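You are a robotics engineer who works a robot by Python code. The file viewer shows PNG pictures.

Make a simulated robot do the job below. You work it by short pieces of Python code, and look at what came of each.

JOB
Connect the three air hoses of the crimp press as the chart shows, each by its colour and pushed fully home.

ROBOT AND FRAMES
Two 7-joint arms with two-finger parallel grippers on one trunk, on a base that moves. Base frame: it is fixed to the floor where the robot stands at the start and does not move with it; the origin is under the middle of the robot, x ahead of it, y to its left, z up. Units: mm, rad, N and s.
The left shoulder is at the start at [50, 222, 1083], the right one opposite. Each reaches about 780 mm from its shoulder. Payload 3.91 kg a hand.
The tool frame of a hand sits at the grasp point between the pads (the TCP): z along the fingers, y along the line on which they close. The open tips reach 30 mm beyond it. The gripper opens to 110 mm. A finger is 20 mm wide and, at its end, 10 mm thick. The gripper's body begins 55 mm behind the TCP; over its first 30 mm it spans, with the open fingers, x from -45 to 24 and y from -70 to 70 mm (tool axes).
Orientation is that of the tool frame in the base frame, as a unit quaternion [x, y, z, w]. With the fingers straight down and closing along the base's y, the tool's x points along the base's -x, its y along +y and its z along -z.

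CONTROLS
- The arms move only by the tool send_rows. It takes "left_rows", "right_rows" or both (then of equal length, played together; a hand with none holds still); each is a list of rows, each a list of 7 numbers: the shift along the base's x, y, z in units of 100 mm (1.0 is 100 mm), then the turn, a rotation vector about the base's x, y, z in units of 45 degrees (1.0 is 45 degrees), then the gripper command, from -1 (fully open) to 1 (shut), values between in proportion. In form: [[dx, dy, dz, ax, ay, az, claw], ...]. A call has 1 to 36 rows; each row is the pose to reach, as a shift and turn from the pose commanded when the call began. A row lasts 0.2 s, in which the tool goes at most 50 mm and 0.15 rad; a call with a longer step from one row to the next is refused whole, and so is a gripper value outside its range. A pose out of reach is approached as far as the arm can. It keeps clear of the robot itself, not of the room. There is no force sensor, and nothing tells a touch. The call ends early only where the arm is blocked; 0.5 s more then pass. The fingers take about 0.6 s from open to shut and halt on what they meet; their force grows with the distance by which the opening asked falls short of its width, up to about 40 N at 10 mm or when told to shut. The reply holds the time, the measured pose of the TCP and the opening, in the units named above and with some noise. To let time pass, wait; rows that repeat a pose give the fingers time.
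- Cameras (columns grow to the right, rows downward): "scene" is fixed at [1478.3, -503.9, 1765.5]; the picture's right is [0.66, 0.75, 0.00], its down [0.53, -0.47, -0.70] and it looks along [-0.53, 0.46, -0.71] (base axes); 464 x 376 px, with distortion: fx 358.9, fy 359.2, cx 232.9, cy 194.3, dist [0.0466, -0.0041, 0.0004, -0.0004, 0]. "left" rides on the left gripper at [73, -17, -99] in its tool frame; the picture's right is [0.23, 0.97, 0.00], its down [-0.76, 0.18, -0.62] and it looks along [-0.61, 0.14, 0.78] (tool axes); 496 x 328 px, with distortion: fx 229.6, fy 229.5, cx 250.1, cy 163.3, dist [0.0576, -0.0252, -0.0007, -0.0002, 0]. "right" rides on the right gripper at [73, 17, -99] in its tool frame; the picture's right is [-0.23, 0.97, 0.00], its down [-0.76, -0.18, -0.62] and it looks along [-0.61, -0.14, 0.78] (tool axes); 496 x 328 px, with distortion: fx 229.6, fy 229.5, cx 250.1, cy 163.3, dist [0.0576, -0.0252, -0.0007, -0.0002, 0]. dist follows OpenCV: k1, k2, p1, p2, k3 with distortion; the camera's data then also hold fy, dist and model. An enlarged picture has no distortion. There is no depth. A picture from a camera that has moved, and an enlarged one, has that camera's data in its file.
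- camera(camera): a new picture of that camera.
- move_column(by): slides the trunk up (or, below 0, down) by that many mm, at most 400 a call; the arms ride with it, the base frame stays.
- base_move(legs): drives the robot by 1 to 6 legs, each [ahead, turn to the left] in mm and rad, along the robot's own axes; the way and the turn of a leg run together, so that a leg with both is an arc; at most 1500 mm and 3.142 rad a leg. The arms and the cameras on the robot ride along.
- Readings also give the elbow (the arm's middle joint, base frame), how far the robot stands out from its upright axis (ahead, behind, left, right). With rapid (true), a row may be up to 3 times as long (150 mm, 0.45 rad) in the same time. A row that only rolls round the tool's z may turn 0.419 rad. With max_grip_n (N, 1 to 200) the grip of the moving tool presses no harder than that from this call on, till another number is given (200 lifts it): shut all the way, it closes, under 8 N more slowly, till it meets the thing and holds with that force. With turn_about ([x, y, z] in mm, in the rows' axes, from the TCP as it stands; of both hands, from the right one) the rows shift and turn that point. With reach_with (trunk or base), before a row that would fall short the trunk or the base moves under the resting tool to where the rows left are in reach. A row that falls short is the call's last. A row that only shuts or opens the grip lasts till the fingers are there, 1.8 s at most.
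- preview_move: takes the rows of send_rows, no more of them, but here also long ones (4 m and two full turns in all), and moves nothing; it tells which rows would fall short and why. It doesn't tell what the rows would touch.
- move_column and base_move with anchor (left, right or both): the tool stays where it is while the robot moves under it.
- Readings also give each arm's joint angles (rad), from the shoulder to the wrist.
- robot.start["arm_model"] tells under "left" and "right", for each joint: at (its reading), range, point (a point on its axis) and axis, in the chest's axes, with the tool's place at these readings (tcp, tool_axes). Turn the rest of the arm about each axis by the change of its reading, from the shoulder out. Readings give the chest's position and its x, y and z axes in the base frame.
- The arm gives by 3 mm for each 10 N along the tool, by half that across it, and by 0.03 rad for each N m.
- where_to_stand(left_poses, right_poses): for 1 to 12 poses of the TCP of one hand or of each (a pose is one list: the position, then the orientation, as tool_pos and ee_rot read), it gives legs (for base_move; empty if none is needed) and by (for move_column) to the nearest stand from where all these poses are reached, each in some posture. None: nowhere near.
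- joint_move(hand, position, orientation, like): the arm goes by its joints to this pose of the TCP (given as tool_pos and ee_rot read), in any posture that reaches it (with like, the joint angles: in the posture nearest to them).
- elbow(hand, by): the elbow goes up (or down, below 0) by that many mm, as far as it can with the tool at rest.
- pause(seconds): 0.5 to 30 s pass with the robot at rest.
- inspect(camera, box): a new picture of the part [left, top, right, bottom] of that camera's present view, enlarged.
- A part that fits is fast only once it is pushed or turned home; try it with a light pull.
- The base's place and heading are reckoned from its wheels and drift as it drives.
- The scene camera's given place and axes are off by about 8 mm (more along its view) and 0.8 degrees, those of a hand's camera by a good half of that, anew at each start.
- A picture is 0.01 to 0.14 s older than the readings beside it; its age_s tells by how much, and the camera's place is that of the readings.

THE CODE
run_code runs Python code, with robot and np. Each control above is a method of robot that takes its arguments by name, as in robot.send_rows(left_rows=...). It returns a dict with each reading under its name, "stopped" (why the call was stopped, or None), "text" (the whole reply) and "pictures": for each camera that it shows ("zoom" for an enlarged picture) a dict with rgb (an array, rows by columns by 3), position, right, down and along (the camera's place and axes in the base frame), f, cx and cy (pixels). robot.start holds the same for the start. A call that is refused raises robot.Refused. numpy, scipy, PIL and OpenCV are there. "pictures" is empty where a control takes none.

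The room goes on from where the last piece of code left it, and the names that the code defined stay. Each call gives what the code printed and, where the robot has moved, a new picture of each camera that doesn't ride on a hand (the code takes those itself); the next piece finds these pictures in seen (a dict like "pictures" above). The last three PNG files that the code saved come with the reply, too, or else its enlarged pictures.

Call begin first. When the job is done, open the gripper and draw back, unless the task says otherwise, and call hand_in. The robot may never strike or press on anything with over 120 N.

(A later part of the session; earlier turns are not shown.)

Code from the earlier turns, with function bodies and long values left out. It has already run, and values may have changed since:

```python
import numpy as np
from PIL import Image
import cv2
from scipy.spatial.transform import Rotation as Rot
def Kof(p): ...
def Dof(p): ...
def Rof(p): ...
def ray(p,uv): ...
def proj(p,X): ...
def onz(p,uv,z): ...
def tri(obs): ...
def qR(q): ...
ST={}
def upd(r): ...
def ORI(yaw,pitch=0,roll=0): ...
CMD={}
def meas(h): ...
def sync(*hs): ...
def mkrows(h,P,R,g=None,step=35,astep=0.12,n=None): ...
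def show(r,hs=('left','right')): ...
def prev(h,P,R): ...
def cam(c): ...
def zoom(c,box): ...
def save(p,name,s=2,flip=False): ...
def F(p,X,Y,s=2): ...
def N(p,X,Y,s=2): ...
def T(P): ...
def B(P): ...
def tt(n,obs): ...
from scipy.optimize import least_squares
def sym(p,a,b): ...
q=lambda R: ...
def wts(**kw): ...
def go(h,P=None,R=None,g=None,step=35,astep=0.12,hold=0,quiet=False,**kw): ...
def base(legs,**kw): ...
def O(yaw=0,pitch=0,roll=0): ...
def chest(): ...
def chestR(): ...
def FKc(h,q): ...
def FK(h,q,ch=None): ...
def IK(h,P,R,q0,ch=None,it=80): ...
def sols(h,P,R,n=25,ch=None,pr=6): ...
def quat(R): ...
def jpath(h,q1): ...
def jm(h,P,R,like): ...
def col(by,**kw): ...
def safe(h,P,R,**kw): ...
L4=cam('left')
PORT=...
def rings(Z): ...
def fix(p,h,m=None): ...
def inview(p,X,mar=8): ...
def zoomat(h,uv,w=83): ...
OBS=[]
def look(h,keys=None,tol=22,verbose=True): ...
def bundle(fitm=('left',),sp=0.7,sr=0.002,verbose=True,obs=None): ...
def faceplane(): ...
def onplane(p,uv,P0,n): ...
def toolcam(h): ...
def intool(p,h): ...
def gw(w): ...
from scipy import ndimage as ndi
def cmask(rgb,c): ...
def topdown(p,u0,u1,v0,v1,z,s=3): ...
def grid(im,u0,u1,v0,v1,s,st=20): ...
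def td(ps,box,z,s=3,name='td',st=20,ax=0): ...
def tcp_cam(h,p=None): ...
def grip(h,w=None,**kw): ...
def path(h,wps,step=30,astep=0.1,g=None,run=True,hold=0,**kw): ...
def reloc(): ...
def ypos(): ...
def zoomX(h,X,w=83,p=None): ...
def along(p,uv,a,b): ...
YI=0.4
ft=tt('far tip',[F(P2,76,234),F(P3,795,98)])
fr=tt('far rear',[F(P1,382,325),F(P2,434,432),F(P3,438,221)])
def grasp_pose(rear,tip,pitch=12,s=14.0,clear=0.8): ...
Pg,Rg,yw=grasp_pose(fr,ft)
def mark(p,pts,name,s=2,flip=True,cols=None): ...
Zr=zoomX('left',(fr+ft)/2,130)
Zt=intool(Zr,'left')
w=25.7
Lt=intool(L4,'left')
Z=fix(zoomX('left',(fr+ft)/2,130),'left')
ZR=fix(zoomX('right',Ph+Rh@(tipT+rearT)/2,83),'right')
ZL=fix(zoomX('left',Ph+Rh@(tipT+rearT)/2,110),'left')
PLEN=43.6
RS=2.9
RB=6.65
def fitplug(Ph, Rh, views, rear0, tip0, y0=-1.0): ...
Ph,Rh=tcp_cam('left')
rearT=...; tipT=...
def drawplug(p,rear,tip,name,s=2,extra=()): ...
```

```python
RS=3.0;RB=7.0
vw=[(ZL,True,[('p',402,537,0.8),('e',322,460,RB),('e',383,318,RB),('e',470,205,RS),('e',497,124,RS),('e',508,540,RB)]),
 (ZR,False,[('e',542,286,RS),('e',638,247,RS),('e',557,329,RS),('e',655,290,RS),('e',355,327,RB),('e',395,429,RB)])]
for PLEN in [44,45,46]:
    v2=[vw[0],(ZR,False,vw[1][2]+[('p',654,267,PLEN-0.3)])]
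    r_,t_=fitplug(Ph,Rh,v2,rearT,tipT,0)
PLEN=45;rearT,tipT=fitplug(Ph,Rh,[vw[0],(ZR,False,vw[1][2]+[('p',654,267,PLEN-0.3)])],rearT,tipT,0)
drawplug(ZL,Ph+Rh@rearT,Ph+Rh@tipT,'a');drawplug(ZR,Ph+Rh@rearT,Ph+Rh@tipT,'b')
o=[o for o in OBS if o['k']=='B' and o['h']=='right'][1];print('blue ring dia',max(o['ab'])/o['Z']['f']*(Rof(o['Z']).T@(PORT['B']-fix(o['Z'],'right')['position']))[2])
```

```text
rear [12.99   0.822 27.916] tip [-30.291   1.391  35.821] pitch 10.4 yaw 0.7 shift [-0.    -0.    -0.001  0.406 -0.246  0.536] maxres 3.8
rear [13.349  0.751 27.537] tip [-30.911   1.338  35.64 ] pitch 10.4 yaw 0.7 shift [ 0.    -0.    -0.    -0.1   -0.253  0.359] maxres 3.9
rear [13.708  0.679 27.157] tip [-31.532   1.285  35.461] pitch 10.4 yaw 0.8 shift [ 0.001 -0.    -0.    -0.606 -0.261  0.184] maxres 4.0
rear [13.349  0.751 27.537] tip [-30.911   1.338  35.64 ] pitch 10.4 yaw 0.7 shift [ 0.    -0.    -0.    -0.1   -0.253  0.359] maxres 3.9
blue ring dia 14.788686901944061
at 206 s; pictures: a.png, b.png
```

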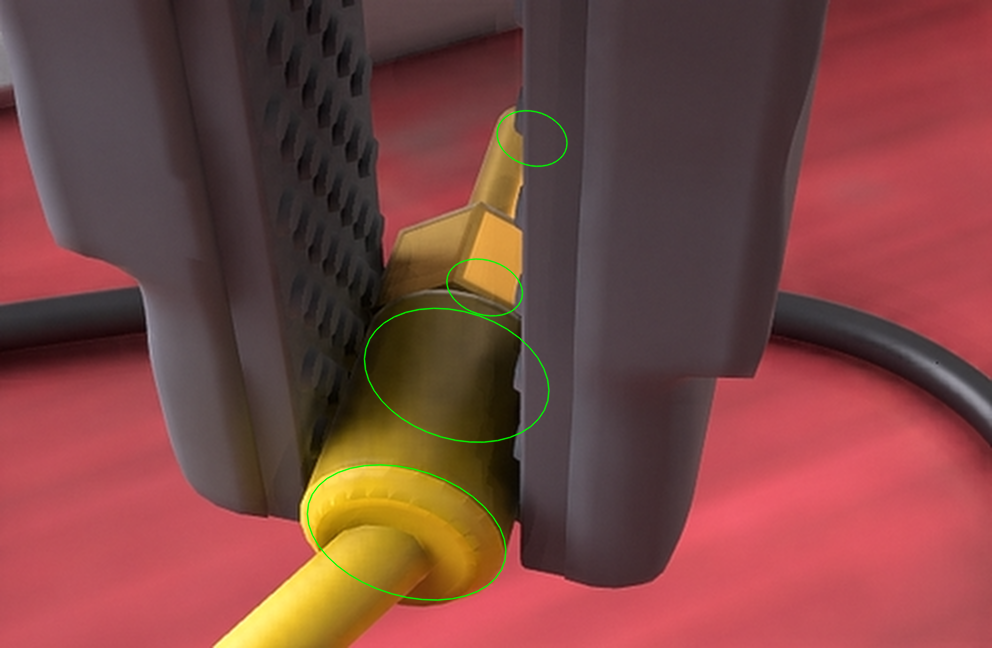

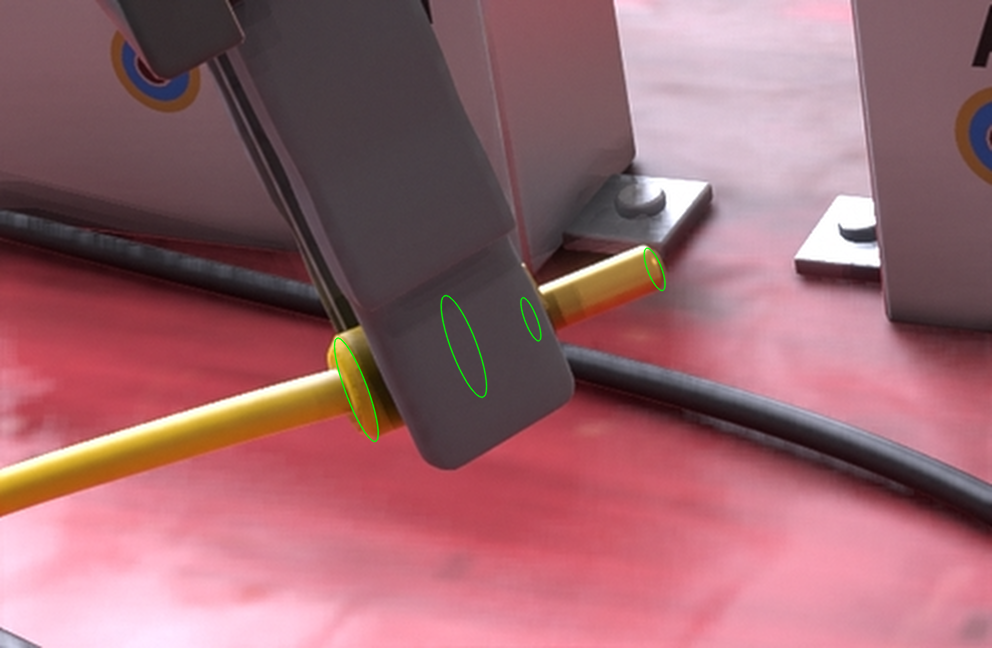

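```python
def stem_obs(Z,rear,tip,s0=32,thr=14):
    im=cv2.GaussianBlur(Z['rgb'].astype(np.float32),(0,0),0.6);ch=im[...,1]-im[...,2]
    d=(tip-rear)/np.linalg.norm(tip-rear);vr=tip-Z['position'];vr/=np.linalg.norm(vr);n=np.cross(vr,d);n/=np.linalg.norm(n)
    def prof(pts):
        uv=proj(Z,pts);return uv,ndi.map_coordinates(ch,[uv[:,1],uv[:,0]],order=1,mode='nearest')
    ob=[];ts=np.arange(-7,7,0.04);cen=[]
    for s in np.linspace(s0,PLEN-4,6):
        uv,v=prof(rear+d*s+ts[:,None]*n);m=ndi.binary_closing(v>thr,np.ones(50));lab,k=ndi.label(m)
        for i in range(1,k+1):
            j=np.nonzero(lab==i)[0];w=ts[j[-1]]-ts[j[0]]
            if 5.2<w<7.0 and abs(ts[j].mean())<3.5: ob.append(('c',(uv[j[0]]+uv[j[-1]])/2,w));cen.append(ts[j].mean())
    if len(ob)<3: return []
    ss=np.arange(PLEN-5,PLEN+7,0.04);uv,v=prof(rear+np.mean(cen)*n+ss[:,None]*d);j=np.nonzero(v>thr)[0]
    if len(j) and j[-1]<len(ss)-5:
        ca=abs(vr@d);ob.append(('t',uv[j[-1]],PLEN+2.4*ca/np.sqrt(1-ca*ca)+0.1))
    return ob
def side_views(h,oh,moves,rearT,tipT,s0=32):
    out=[]
    for mv in moves:
        if mv is not None:
            hh,P,R=mv
            if not safe(hh,P,R,quiet=True,step=20): continue
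        Ph,Rh=tcp_cam(h);Z=fix(zoomX(oh,Ph+Rh@(0.3*rearT+0.7*tipT),83),oh)
        ob=stem_obs(Z,Ph+Rh@rearT,Ph+Rh@tipT,s0);print('  n',len(ob),np.round([o[2] for o in ob],1))
        out.append((Z,Ph,Rh,ob))
    return out
def fit2(views,own,rear0,tip0,y0=0.3):
    d0=(tip0-rear0)/np.linalg.norm(tip0-rear0);views=[v for v in views if v[3]];nv=len(views)
    def f(x):
        a=x[:3];d=np.array([-np.cos(x[3]),x[4],np.sin(x[3])]);d/=np.linalg.norm(d);res=[]
        for i,(p,Ph,Rh,ob) in enumerate(views):
            sh=x[5+3*i:8+3*i];res+=list(sh/0.6)
            for k,uv,val in ob:
                o,r=ray(p,uv);o=Rh.T@(o-Ph)+sh;r=Rh.T@r;n=np.cross(r,d);n/=np.linalg.norm(n)
                if k=='c': res.append((a-o)@n/0.1)
                else: m=np.cross(n,r);res.append((a+d*val-o)@m/0.2)
        for (p,k,X,Y,val) in own:
            o,r=ray(*F(p,X,Y));n=np.cross(r,d);n/=np.linalg.norm(n)
            if k=='e': res.append((abs((a-o)@n)-val)/0.2)
            else: res+=list(np.cross(a+d*val-o,r)/0.4)
        return np.r_[res,(a[1]-y0)/1.0,x[4]/0.02,(a-rear0)/10]
    s=least_squares(f,np.r_[rear0,np.arctan2(d0[2],-d0[0]),0,np.zeros(3*nv)]);x=s.x
    d=np.array([-np.cos(x[3]),x[4],np.sin(x[3])]);d/=np.linalg.norm(d)
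    print('rear',x[:3],'tip',x[:3]+d*PLEN,'pitch %.1f yaw %.1f'%(np.degrees(x[3]),np.degrees(x[4])),'maxres %.1f'%np.abs(s.fun).max());print('shifts',x[5:].reshape(-1,3).round(1).tolist())
    return x[:3],x[:3]+d*PLEN
ZLt=intool(zoomX('left',Ph+Rh@(tipT+rearT)/2,110),'left')
SV=side_views('left','right',[None,('left',B([640,-170,880]),O(-50,12)),('right',B([520,-270,900]),O(40,40)),('left',B([640,-160,900]),O(-50,12)),('right',B([525,-265,930]),O(50,35))],rearT,tipT)
fit2(SV,[],rearT,tipT)
save(SV[-2][0],'a',2,True);save(ZLt,'b',2,True)
```

```text
n 7 [ 5.5  5.6  5.5  5.6  5.6  5.6 45.9]
  n 7 [ 5.7  5.6  5.6  5.6  5.6  5.6 45.7]
  n 0 []
  n 0 []
  n 7 [ 5.4  5.3  5.4  5.4  5.5  5.4 45.3]
rear [15.319 -0.721 24.468] tip [-29.088  -1.491  31.711] pitch 9.3 yaw -1.0 maxres 1.7
shifts [[0.5, 0.8, -1.0], [0.4, -0.3, 0.6], [-1.0, -0.2, 0.5]]
at 210 s; pictures: scene, a.png, b.png
```

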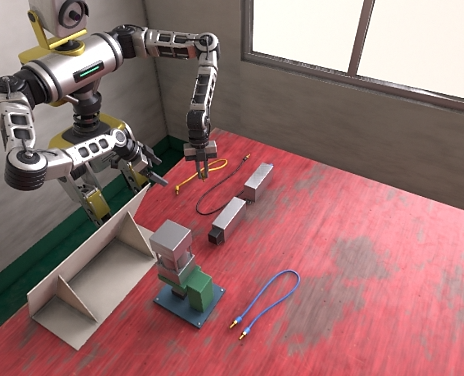

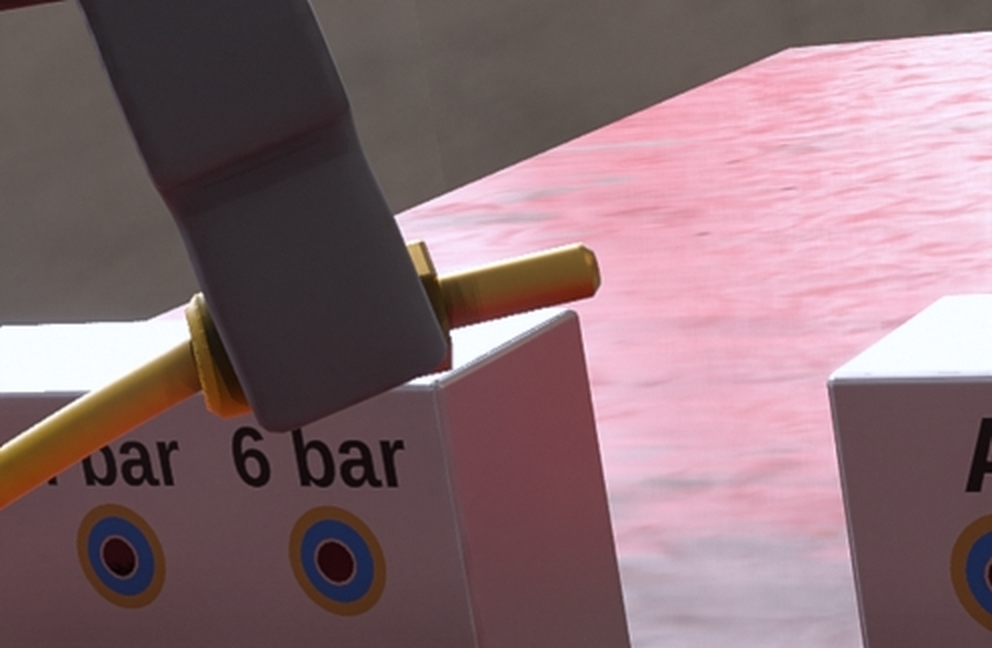

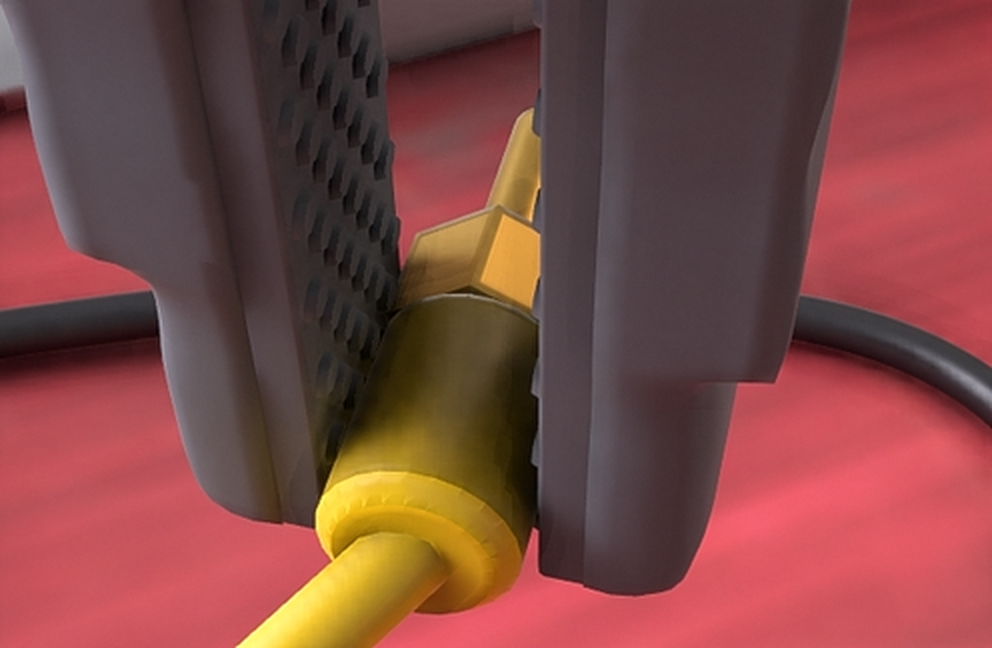

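```python
def stem_obs(Z,rear,tip,s0=32,thr=10):
    im=cv2.GaussianBlur(Z['rgb'].astype(np.float32),(0,0),0.7)
    d=(tip-rear)/np.linalg.norm(tip-rear);vr=tip-Z['position'];vr/=np.linalg.norm(vr);n=np.cross(vr,d);n/=np.linalg.norm(n)
    def prof(pts):
        uv=proj(Z,pts);v=np.stack([ndi.map_coordinates(im[...,c],[uv[:,1],uv[:,0]],order=1,mode='nearest') for c in range(3)],1)
        lv=np.log(v+25);return uv,v,np.linalg.norm(ndi.gaussian_filter1d(lv,2,axis=0,order=1),axis=1)
    ob=[];dt=0.04;ts=np.arange(-8,8,dt);cen=[]
    for s in np.linspace(s0,PLEN-5,6):
        uv,v,g=prof(rear+d*s+ts[:,None]*n);yel=(v[:,1]-v[:,2]>thr).astype(float);cs=np.r_[0,np.cumsum(yel)];best=(0,)
        for w in range(int(5.5/dt),int(6.5/dt)):
            sc=np.sqrt(g[:-w]*g[w:])*((cs[w:-1]-cs[:-w-1])/w)**2;j=sc.argmax()
            if sc[j]>best[0]: best=(sc[j],j,j+w)
        if best[0]>0: ob.append(('c',(uv[best[1]]+uv[best[2]])/2,(best[2]-best[1])*dt));cen.append((ts[best[1]]+ts[best[2]])/2)
    if len(ob)<3: return []
    med=np.median(cen);ob=[o for o,c in zip(ob,cen) if abs(c-med)<0.7]
    ss=np.arange(PLEN-6,PLEN+7,dt);uv,v,g=prof(rear+med*n+ss[:,None]*d);j=np.nonzero(v[:,1]-v[:,2]>thr)[0]
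    if len(j) and j[-1]<len(ss)-20:
        a=max(j[-1]-12,0);j=a+g[a:j[-1]+20].argmax()
        ca=abs(vr@d);ob.append(('t',uv[j],PLEN+2.4*ca/np.sqrt(1-ca*ca)))
    return ob
SV=[(Z,Ph_,Rh_,stem_obs(Z,Ph_+Rh_@rearT,Ph_+Rh_@tipT)) for Z,Ph_,Rh_,_ in SV]
for v in SV: print(np.round([o[2] for o in v[3]],1))
fit2(SV,[],rearT,tipT)
own=[(ZLt,'e',487,208,RS),(ZLt,'e',513,126,RS),(ZLt,'e',336,468,RB),(ZLt,'e',397,320,RB)]
rearT,tipT=fit2(SV,own,rearT,tipT)
drawplug(ZLt,rearT,tipT,'b');Z,Ph_,Rh_,_=SV[3];drawplug(Z,Ph_+Rh_@rearT,Ph_+Rh_@tipT,'a')
```

```text
[ 6.2  6.2  6.2  6.3  6.3  6.3 45.8]
[ 5.5  5.5  5.5  5.5  5.5  5.5 45.6]
[ 6.2  5.5  5.5  5.5  5.5  5.5 45.5]
[ 5.5  5.5  5.5  5.5  5.5  5.5 45.4]
[ 6.2  6.3  6.3  6.2  6.3  6.3 45.2]
rear [14.955 -1.095 23.828] tip [-29.346  -1.461  31.722] pitch 10.1 yaw -0.5 maxres 3.0
shifts [[0.5, 0.8, -0.9], [0.3, -0.0, 0.1], [-0.2, -0.2, 0.7], [0.6, 0.1, -0.1], [-1.2, -0.1, 0.3]]
rear [14.583 -0.054 24.294] tip [-29.633   0.778  32.614] pitch 10.7 yaw 1.1 maxres 3.0
shifts [[0.7, 1.1, -1.3], [0.3, 0.2, -0.2], [-0.2, -0.3, 0.8], [0.6, 0.0, 0.2], [-1.4, -0.2, 0.4]]
at 210 s; pictures: b.png, a.png
```

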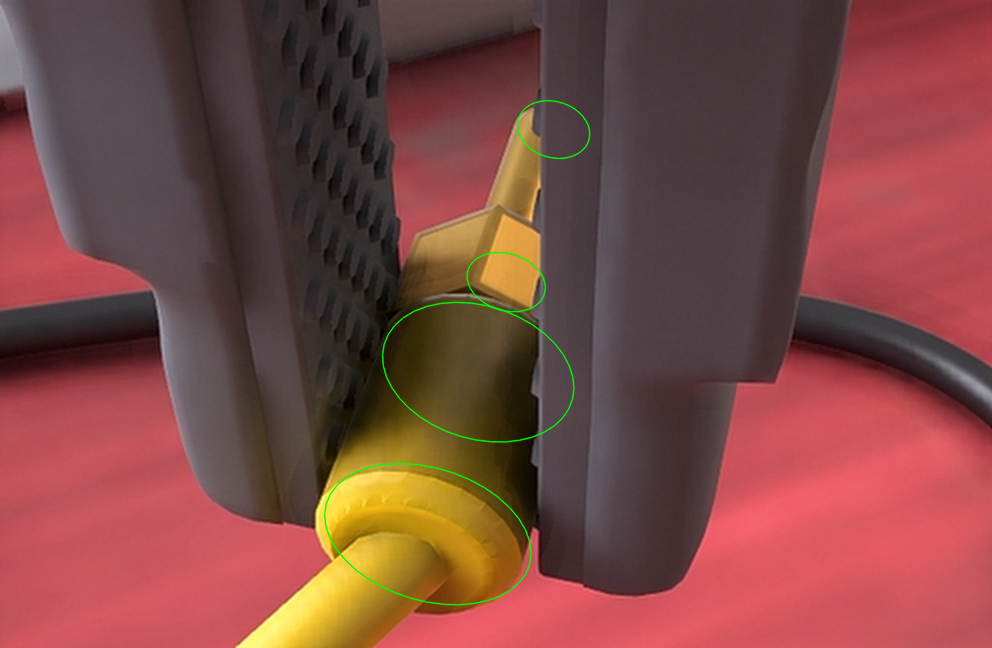

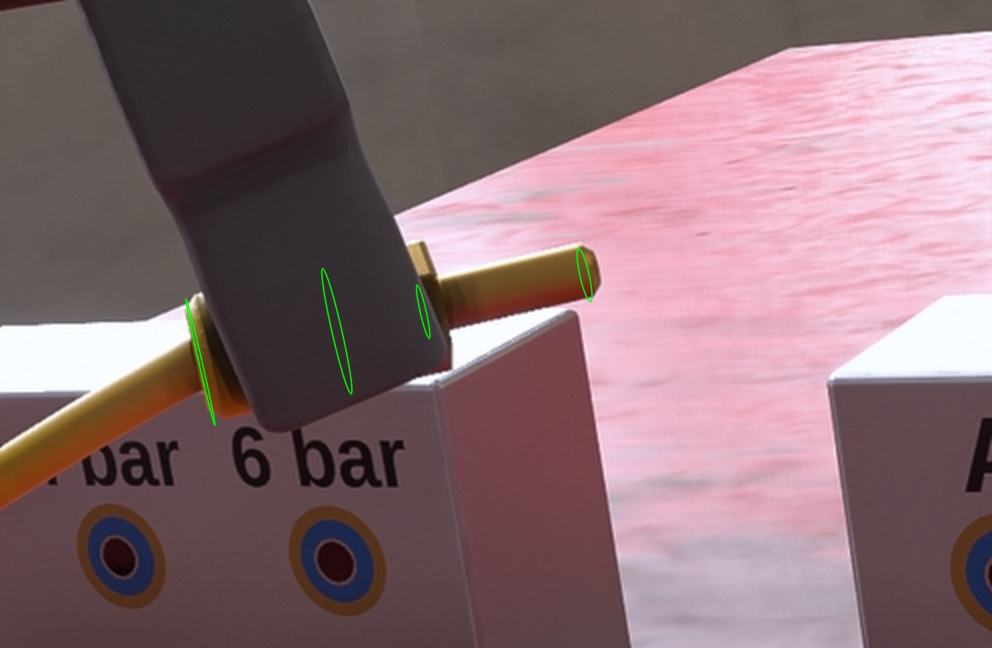

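```python
tipT=np.array([-29.6,0.7,33.1]);rearT=np.array([14.6,0.1,24.9])
def frame(yi=None):
    yi=YI if yi is None else yi
    n=B([np.cos(np.radians(yi)),np.sin(np.radians(yi)),0]);l=np.cross([0,0,1],n);return n,l,np.array([0,0,1.])
def ins_pose(X,gap,roll=0,dy=0,dz=0):
    n,l,up=frame();d=(tipT-rearT)/np.linalg.norm(tipT-rearT);y=np.array([0,1.,0]);y-=d*(d@y);y/=np.linalg.norm(y)
    R=Rot.from_rotvec(n*np.radians(-roll)).as_matrix()@np.c_[n,l,up]@np.c_[d,y,np.cross(d,y)].T
    return X-n*gap+l*dy+up*dz-R@tipT,R
def tiprel(h,X,p=None):
    Ph,Rh=tcp_cam(h,p);n,l,up=frame();e=Ph+Rh@tipT-X;d=Rh@(tipT-rearT)/PLEN
    return np.array([e@n,e@l,e@up]),np.degrees([d@l,d@up])
safe('right',B([470,-300,1100]),O(20,25),quiet=True)
P,R=ins_pose(PORT['B'],45);print(T(P))
path('left',[(B([690,-250,870]),R),(P,R)],step=15)
P,R=ins_pose(PORT['B'],12);safe('left',P,R,step=10,hold=1)
print(tiprel('left',PORT['B']))
p=look('left',['A','P','B'],tol=6);save(p,'l',2,True)
Z=fix(zoomX('left',PORT['B']-frame()[0]*15,110),'left');Ph,Rh=tcp_cam('left');drawplug(Z,Ph+Rh@rearT,Ph+Rh@tipT,'a',extra=[PORT['B']])
```

```text
[ 692.67  -283.355  825.595]
left pos [748.2 -52.6 824.3] err [ 1.59  -1.069 -1.295] roterr [ 0.    -0.005 -0.002] w 13.3 q [ 1.28 -0.08 -1.94  0.9   1.36 -1.04  1.15] elb [511.3, 97.4, 1131.0]
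left pos [780.1 -40.2 822.1] err [ 2.232  0.751 -3.495] roterr [ 0.    -0.005 -0.002] w 13.3 q [ 1.24 -0.17 -1.88  0.6   1.42 -1.04  0.93] elb [508.7, 69.2, 1123.6]
(array([-9.961, -0.774, -1.828]), array([-0.053,  0.298]))
left saw [('A', np.float64(0.4))]
at 217 s; pictures: scene, l.png, a.png
```

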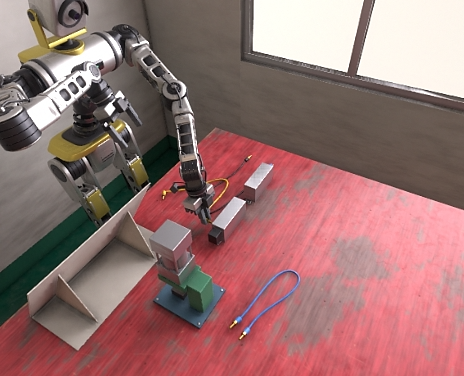

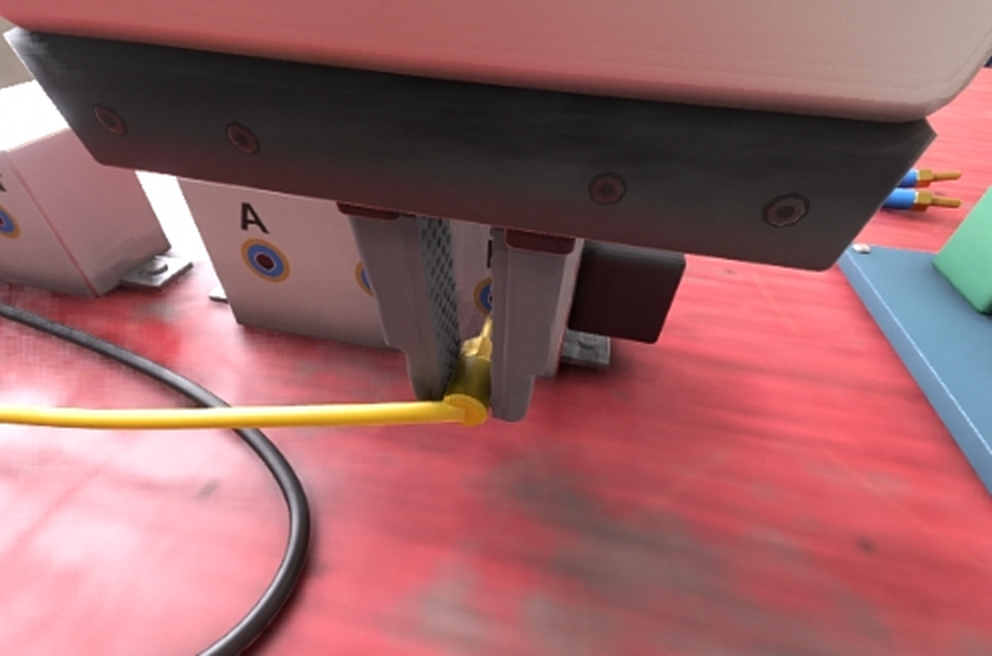

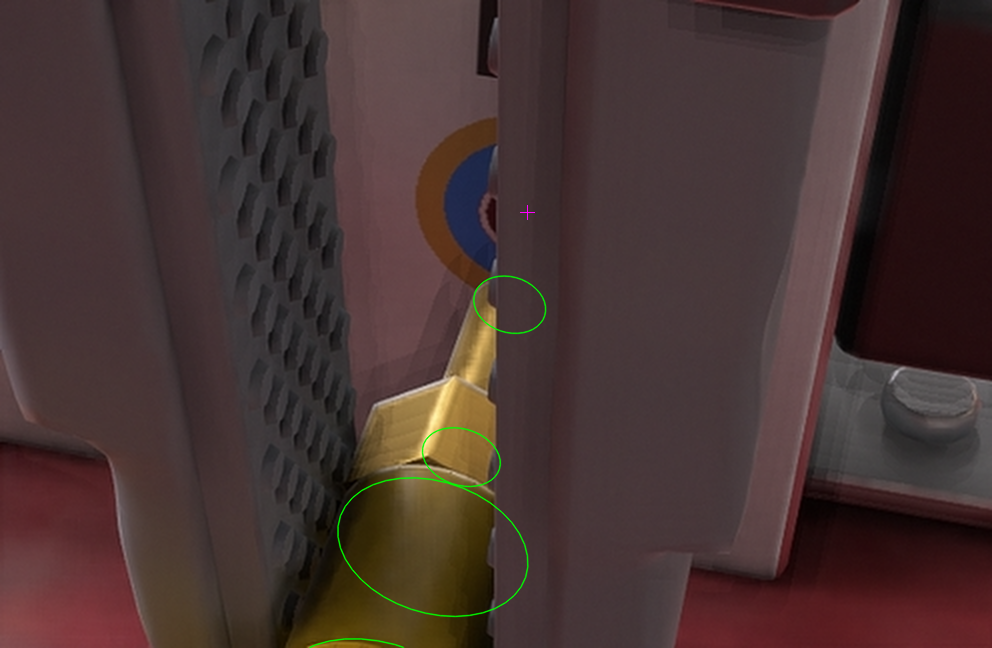

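```python
P,R=ins_pose(PORT['B'],35,dz=5);go('left',P,R,step=10,quiet=True)
col(-90,anchor='left')
def arcfit(h,k,Z=None):
    X=PORT[k];n,l,up=frame();Z=Z or fix(zoomX(h,X,83),h)
    im=cv2.GaussianBlur(Z['rgb'].astype(np.float32),(0,0),0.7);b=(im[...,2]-im[...,0])/(im.sum(2)+20);yl=(im[...,1]-im[...,2])/(im.sum(2)+20)
    pts=[];rr=np.arange(2,13,0.05)
    for a in np.linspace(0,2*np.pi,120,endpoint=False):
        e=np.cos(a)*l+np.sin(a)*up;uv=proj(Z,X+rr[:,None]*e)
        v=ndi.map_coordinates(b,[uv[:,1],uv[:,0]],order=1);y=ndi.map_coordinates(yl,[uv[:,1],uv[:,0]],order=1)
        for j in np.nonzero((v[:-1]>0)&(v[1:]<=0))[0]:
            if 12<j<len(rr)-22 and v[j-12]>0.1 and y[j+20]>0.06 and v[j+20]<-0.15: pts.append([rr[j]*np.cos(a),rr[j]*np.sin(a)]);break
    if len(pts)<12: return None,len(pts),Z
    pts=np.array(pts);s=least_squares(lambda c:np.linalg.norm(pts-c,axis=1)-RBLUE,[0,0],loss='soft_l1',f_scale=0.1)
    return s.x,(len(pts),round(float(s.fun.std()),2),round(float(s.fun.mean()),2)),Z
RBLUE=7.45
def servo(h,k,gap,roll=0,n_it=3,dy=0,dz=0):
    n,l,up=frame()
    for i in range(n_it):
        e,ang=tiprel(h,PORT[k]);c,info,Z=arcfit(h,k)
        e2=e.copy()
        if c is not None: e2[1:]-=c
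        print('tip',e.round(2),'arc',None if c is None else c.round(2),info,'=>',e2.round(2),'ang',ang.round(2))
        err=np.array([-gap,dy,dz])-e2
        if np.abs(err[1:]).max()<0.3 and abs(err[0])<0.8: break
        if i<n_it-1:
            Rw=ins_pose(PORT[k],gap,roll)[1];Rm=tcp_cam(h)[1];dR=Rot.from_rotvec(0.7*Rot.from_matrix(Rw@Rm.T).as_rotvec()).as_matrix()
            Rn=dR@CMD[h][1];go(h,CMD[h][0]+n*err[0]+l*err[1]+up*err[2]+CMD[h][1]@tipT-Rn@tipT,Rn,step=5,hold=2,quiet=True)
    return e2,Z
P,R=ins_pose(PORT['B'],12);safe('left',P,R,step=10,hold=1)
print(arcfit('left','A')[:2])
e,Z=servo('left','B',5,n_it=5)
Ph,Rh=tcp_cam('left');drawplug(Z,Ph+Rh@rearT,Ph+Rh@tipT,'a',extra=[PORT['B']])
```

```text
chest [242.7, -167.7, 1132.3] None [562.0, 293.0, 293.0, 418.0]
left pos [777.7 -39.8 822.5] err [-0.168  1.151 -3.095] roterr [ 0.004 -0.    -0.   ] w 13.3 q [ 1.46 -0.05 -1.87  0.92  1.49 -1.18  1.06] elb [521.2, 110.5, 1091.3]
(array([ 1.147, -0.774]), (120, 0.04, 0.03))
tip [-12.46   1.13  -2.43] arc [ 0.7  -0.67] (31, 0.02, 0.0) => [-12.46   0.43  -1.76] ang [-0.07 -0.  ]
tip [-5.39  0.4  -1.01] arc [-0.58 -1.46] (35, 0.02, 0.0) => [-5.39  0.98  0.45] ang [-0.01 -0.03]
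tip [-5.53 -0.15 -0.25] arc [ 0.41 -0.49] (39, 0.06, -0.0) => [-5.53 -0.56  0.24] ang [-0.05 -0.15]
tip [-4.98  1.6  -0.58] arc [ 1.5  -1.54] (32, 0.03, 0.0) => [-4.98  0.11  0.96] ang [-0.03 -0.11]
tip [-5.36  0.34 -0.75] arc [ 0.47 -0.74] (36, 0.03, 0.0) => [-5.36 -0.12 -0.01] ang [-0.07 -0.15]
at 229 s; pictures: scene, a.png
```

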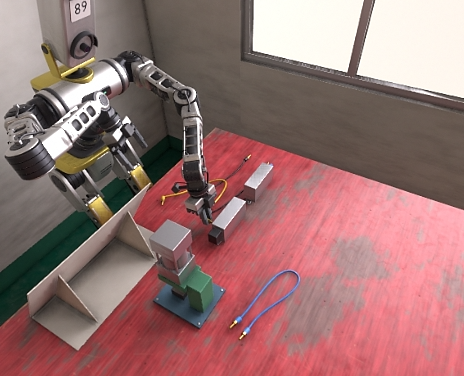

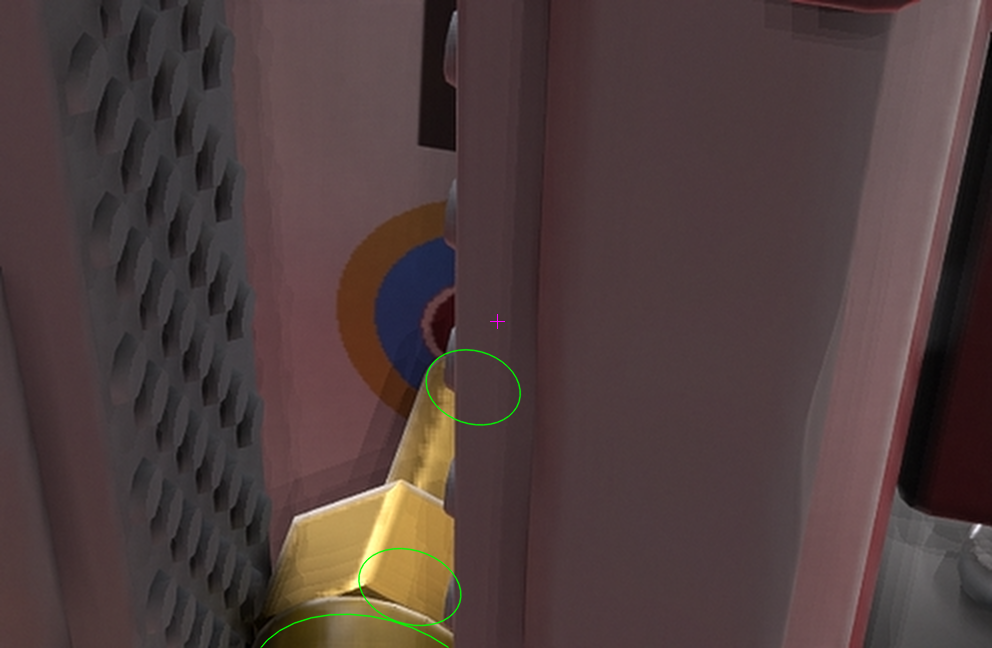

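```python
def feed(h,k,steps,depth0,maxlag=2.5):
    n,l,up=frame();d=depth0
    for s in steps:
        d+=s;r=go(h,CMD[h][0]+n*s,CMD[h][1],step=2,hold=2,quiet=True)
        e,ang=tiprel(h,PORT[k]);print('cmd %.1f'%d,'tip',e.round(2),'lag %.1f'%(d-e[0]),'ang',ang.round(2),'w',ST[h+'_width'])
        if d-e[0]>maxlag or r['bad']: break
    return d
def ownview(h,k,name='a',w=110):
    Z=fix(zoomX(h,PORT[k]-frame()[0]*14,w),h);Ph,Rh=tcp_cam(h);drawplug(Z,Ph+Rh@rearT,Ph+Rh@tipT,name,extra=[PORT[k]]);return Z
dep=feed('left','B',[3,2.5,2,2,2],-5.3,maxlag=2.0)
ownview('left','B');
```

```text
cmd -2.3 tip [-3.72  0.54 -1.85] lag 1.4 ang [-0.01 -0.19] w 13.3
cmd 0.2 tip [ 2.12  0.38 -1.75] lag -1.9 ang [ 0.03 -0.11] w 13.3
cmd 2.2 tip [ 2.25  1.12 -1.44] lag -0.1 ang [ 0.01 -0.14] w 13.3
cmd 4.2 tip [ 3.88  1.06 -1.29] lag 0.3 ang [-0.18 -0.19] w 13.3
cmd 6.2 tip [ 7.11  0.65 -0.68] lag -0.9 ang [-0.13 -0.2 ] w 13.3
at 233 s; pictures: scene, a.png
```

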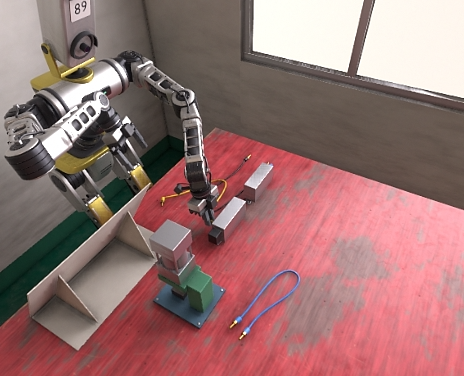

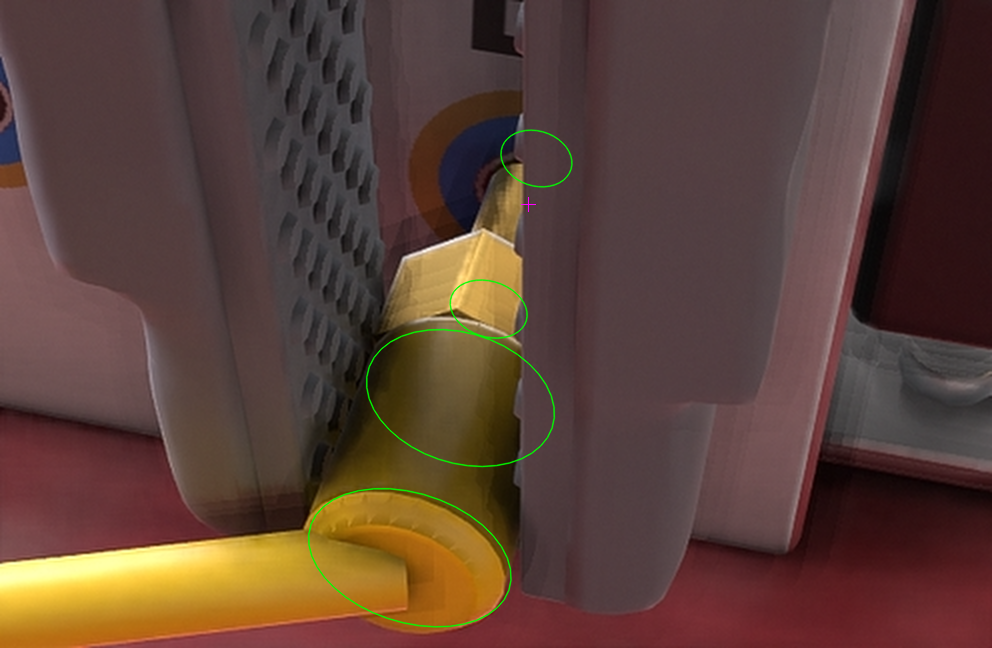

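```python
def depth_vis(h,k):
    n,l,up=frame();e,ang=tiprel(h,PORT[k]);c,info,Z=arcfit(h,k)
    if c is None: return e[0],e,None
    v=PORT[k]-Z['position'];g=np.array([v@l,v@up])/(v@n);e2=e[1:]-c
    dl=-(e2@g)/(g@g);return e[0]+dl,e,e2+dl*g
def feed(h,k,steps,depth0,maxlag=2.5):
    n,l,up=frame();d=depth0
    for s in steps:
        d+=s;r=go(h,CMD[h][0]+n*s,CMD[h][1],step=2,hold=2,quiet=True)
        dv,e,lat=depth_vis(h,k);print('cmd %.1f vis %.2f lag %.1f'%(d,dv,d-dv),'tip',e.round(1),'lat',lat,'ang',tiprel(h,PORT[k])[1].round(2),'w',ST[h+'_width'])
        if d-dv>maxlag or r['bad']: break
    return d
print(depth_vis('left','B'))
dep=feed('left','B',[2,2,2,2,2,2,2],dep,maxlag=4)
ownview('left','B');
```

```text
(np.float64(4.501065848969988), array([ 7.114,  0.648, -0.676]), array([0.369, 0.065]))
cmd 8.2 vis 5.69 lag 2.5 tip [ 7.9  1.3 -0.9] lat [0.332 0.058] ang [-0.17 -0.14] w 13.3
cmd 10.2 vis 7.77 lag 2.4 tip [ 8.8  1.  -0.7] lat [0.212 0.038] ang [-0.04 -0.15] w 13.3
cmd 12.2 vis 10.03 lag 2.2 tip [11.2  1.2 -1.6] lat [0.172 0.03 ] ang [-0.17 -0.44] w 13.3
cmd 14.2 vis 11.13 lag 3.1 tip [12.   1.5 -1.3] lat [0.22  0.038] ang [-0.12 -0.23] w 13.3
cmd 16.2 vis 11.85 lag 4.3 tip [12.1  1.6 -0.6] lat [0.108 0.018] ang [-0.25 -0.48] w 13.3
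at 236 s; pictures: scene, a.png
```

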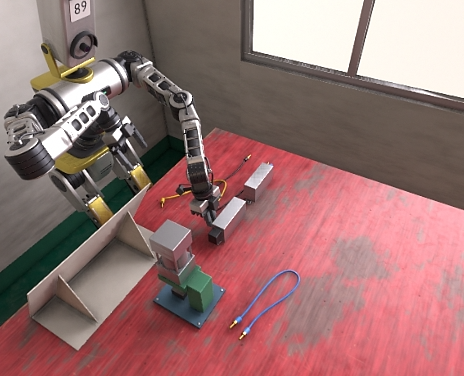

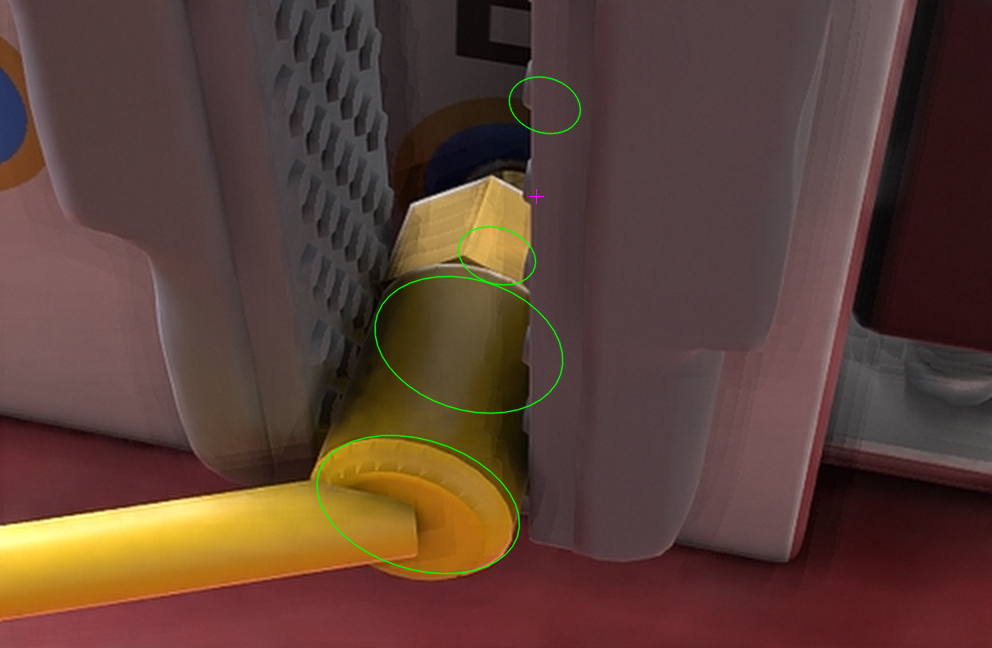

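```python
dep=feed('left','B',[2,2,2,2,2],dep,maxlag=8)
ownview('left','B');
```

```text
cmd 18.2 vis 12.72 lag 5.5 tip [13.6  1.1 -0.9] lat [0.033 0.006] ang [-0.09 -0.83] w 13.3
cmd 20.2 vis 13.30 lag 6.9 tip [14.5  0.5 -1.8] lat [0.009 0.002] ang [-0.03 -1.01] w 13.3
cmd 22.2 vis 16.05 lag 6.1 tip [17.4 -0.5 -0.5] lat [-0.032 -0.006] ang [ 0.03 -0.81] w 13.3
cmd 24.2 vis 19.83 lag 4.4 tip [19.8  0.8 -0.1] lat None ang [ 0.01 -0.71] w 13.3
cmd 26.2 vis 19.08 lag 7.1 tip [19.1 -0.5 -2.4] lat None ang [ 0.25 -1.2 ] w 13.3
at 240 s; pictures: scene, a.png
```

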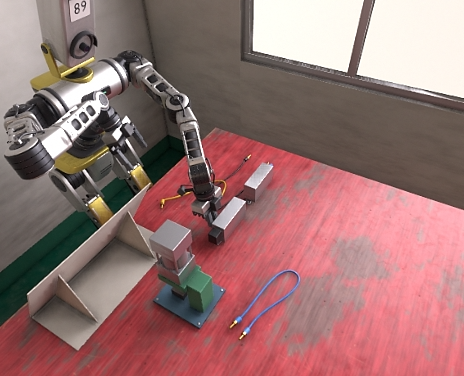

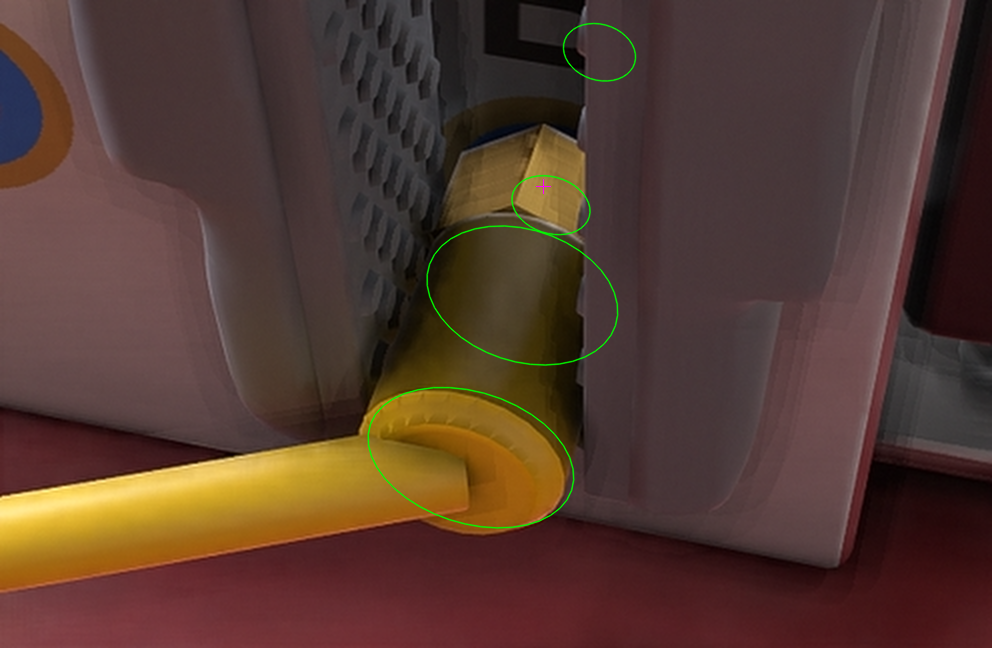

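```python
def adepth(h,k,ref):
    # depth of the hand along the port axis, from a neighbouring ring
    n,l,up=frame();e,ang=tiprel(h,PORT[k]);c,info,Z=arcfit(h,ref)
    if c is None: return None
    v=PORT[ref]-Z['position'];g=np.array([v@l,v@up])/(v@n);e2=e[1:]-c
    return round(e[0]-(e2@g)/(g@g),2),ang.round(2)
n,l,up=frame()
print('26.2',adepth('left','B','A'))
for s in [1.5,-4,-3,-3,-2,3.5]:
    dep+=s;go('left',CMD['left'][0]+n*s,CMD['left'][1],step=2,hold=2,quiet=True);print(round(dep,1),adepth('left','B','A'))
```

```text
26.2 (np.float64(18.87), array([ 0.25, -1.2 ]))
27.7 (np.float64(18.7), array([ 0.12, -1.27]))
23.7 (np.float64(18.94), array([ 0.19, -0.85]))
20.7 (np.float64(18.84), array([ 0.12, -0.49]))
17.7 (np.float64(18.7), array([-0.15,  0.04]))
15.7 (np.float64(18.82), array([-0.08,  0.35]))
19.2 (np.float64(18.75), array([-0.15, -0.08]))
at 245 s; pictures: scene, 631_zoom.png, 635_zoom.png, 639_zoom.png
```

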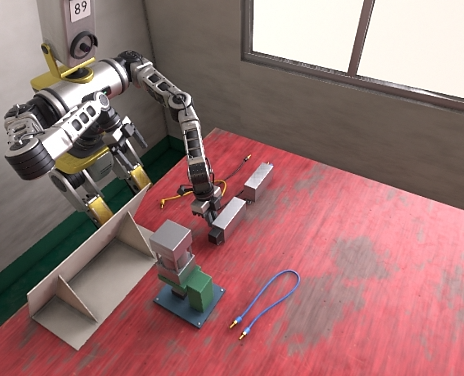

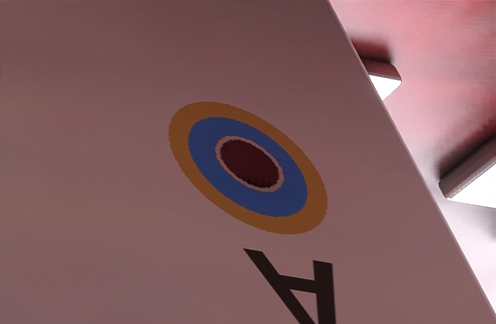

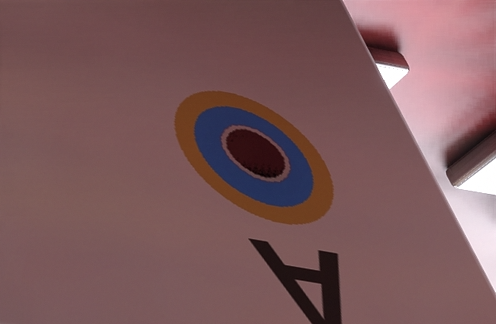

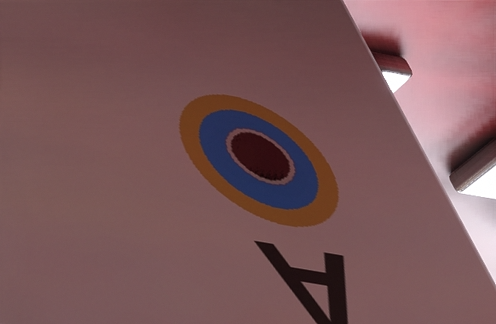

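```python
grip('left',26)
P,R=CMD['left'];go('left',P-R[:,2]*50,R,step=10,quiet=True)
safe('left',B([745,-200,900]),O(-75,20),g=-1)
p=cam('left');save(p,'l',2,True)
Z=fix(zoomX('left',PORT['B']-n*12,83,p),'left');save(Z,'a',2,True)
```

```text
width 26.2 None
left pos [768.3  44.5 898.6] err [-1.82   0.461 -1.4  ] roterr [ 0.006  0.003 -0.005] w 110.1 q [ 1.49  0.37 -1.62  1.18  1.7  -1.16 -0.51] elb [476.0, 227.2, 1109.5]
at 250 s; pictures: scene, l.png, a.png
```

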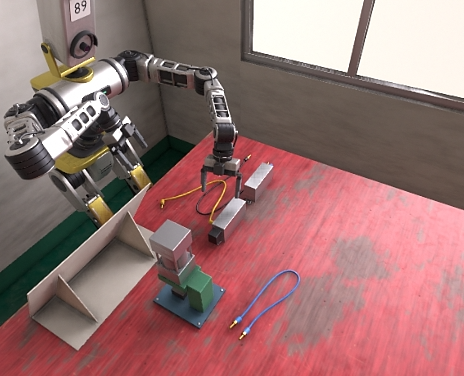

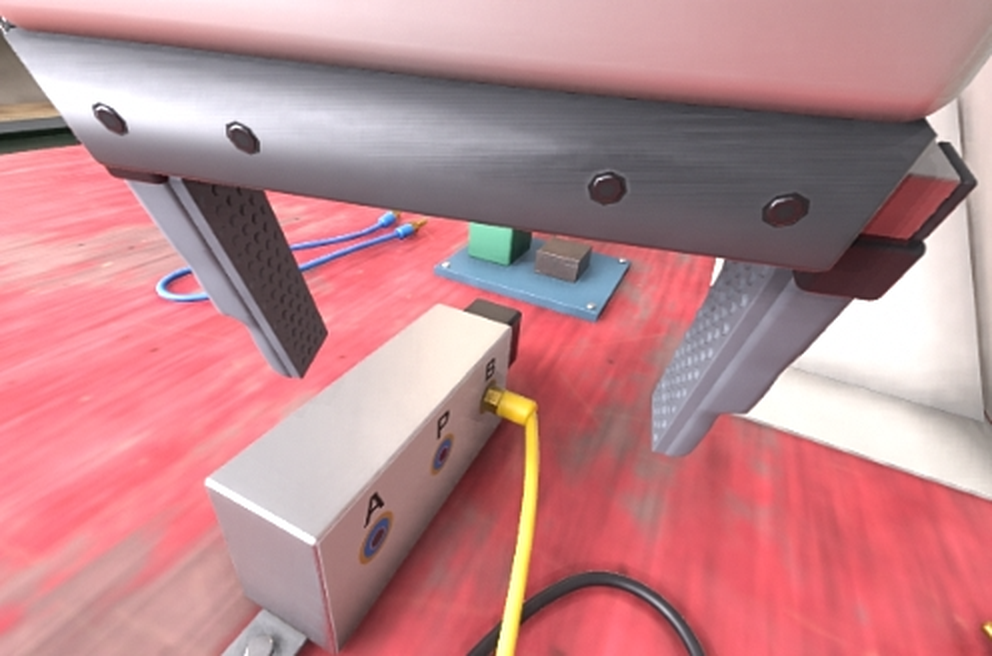

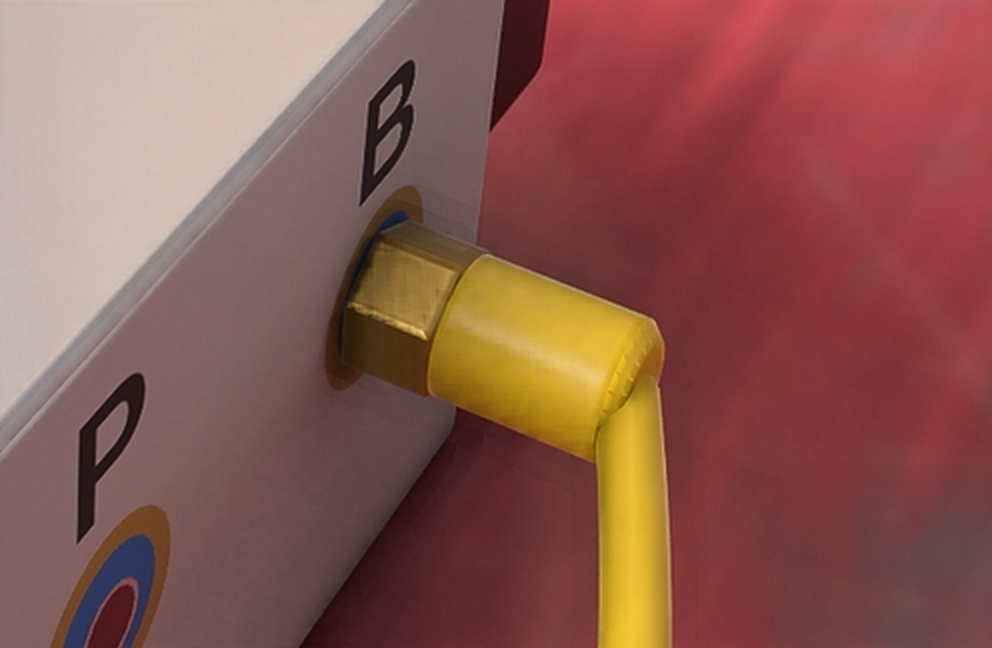

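```python
safe('right',B([430,-420,1150]),O(0,15),quiet=True)
safe('left',B([560,-150,930]),O(-45,0))
p=cam('left');save(p,'l',2,True);LA=fix(p,'left')
td([LA],(410,800,-460,0),766,2)
save(zoom('scene',[130,130,290,260]),'a',2)
```

```text
left pos [577.9  34.9 928.1] err [-0.877  1.478 -1.9  ] roterr [0.    0.002 0.004] w 110.1 q [ 1.73  0.6  -1.8   2.    1.64 -1.4   0.63] elb [431.0, 275.8, 1165.7]
at 253 s; pictures: scene, l.png, td.png, a.png
```

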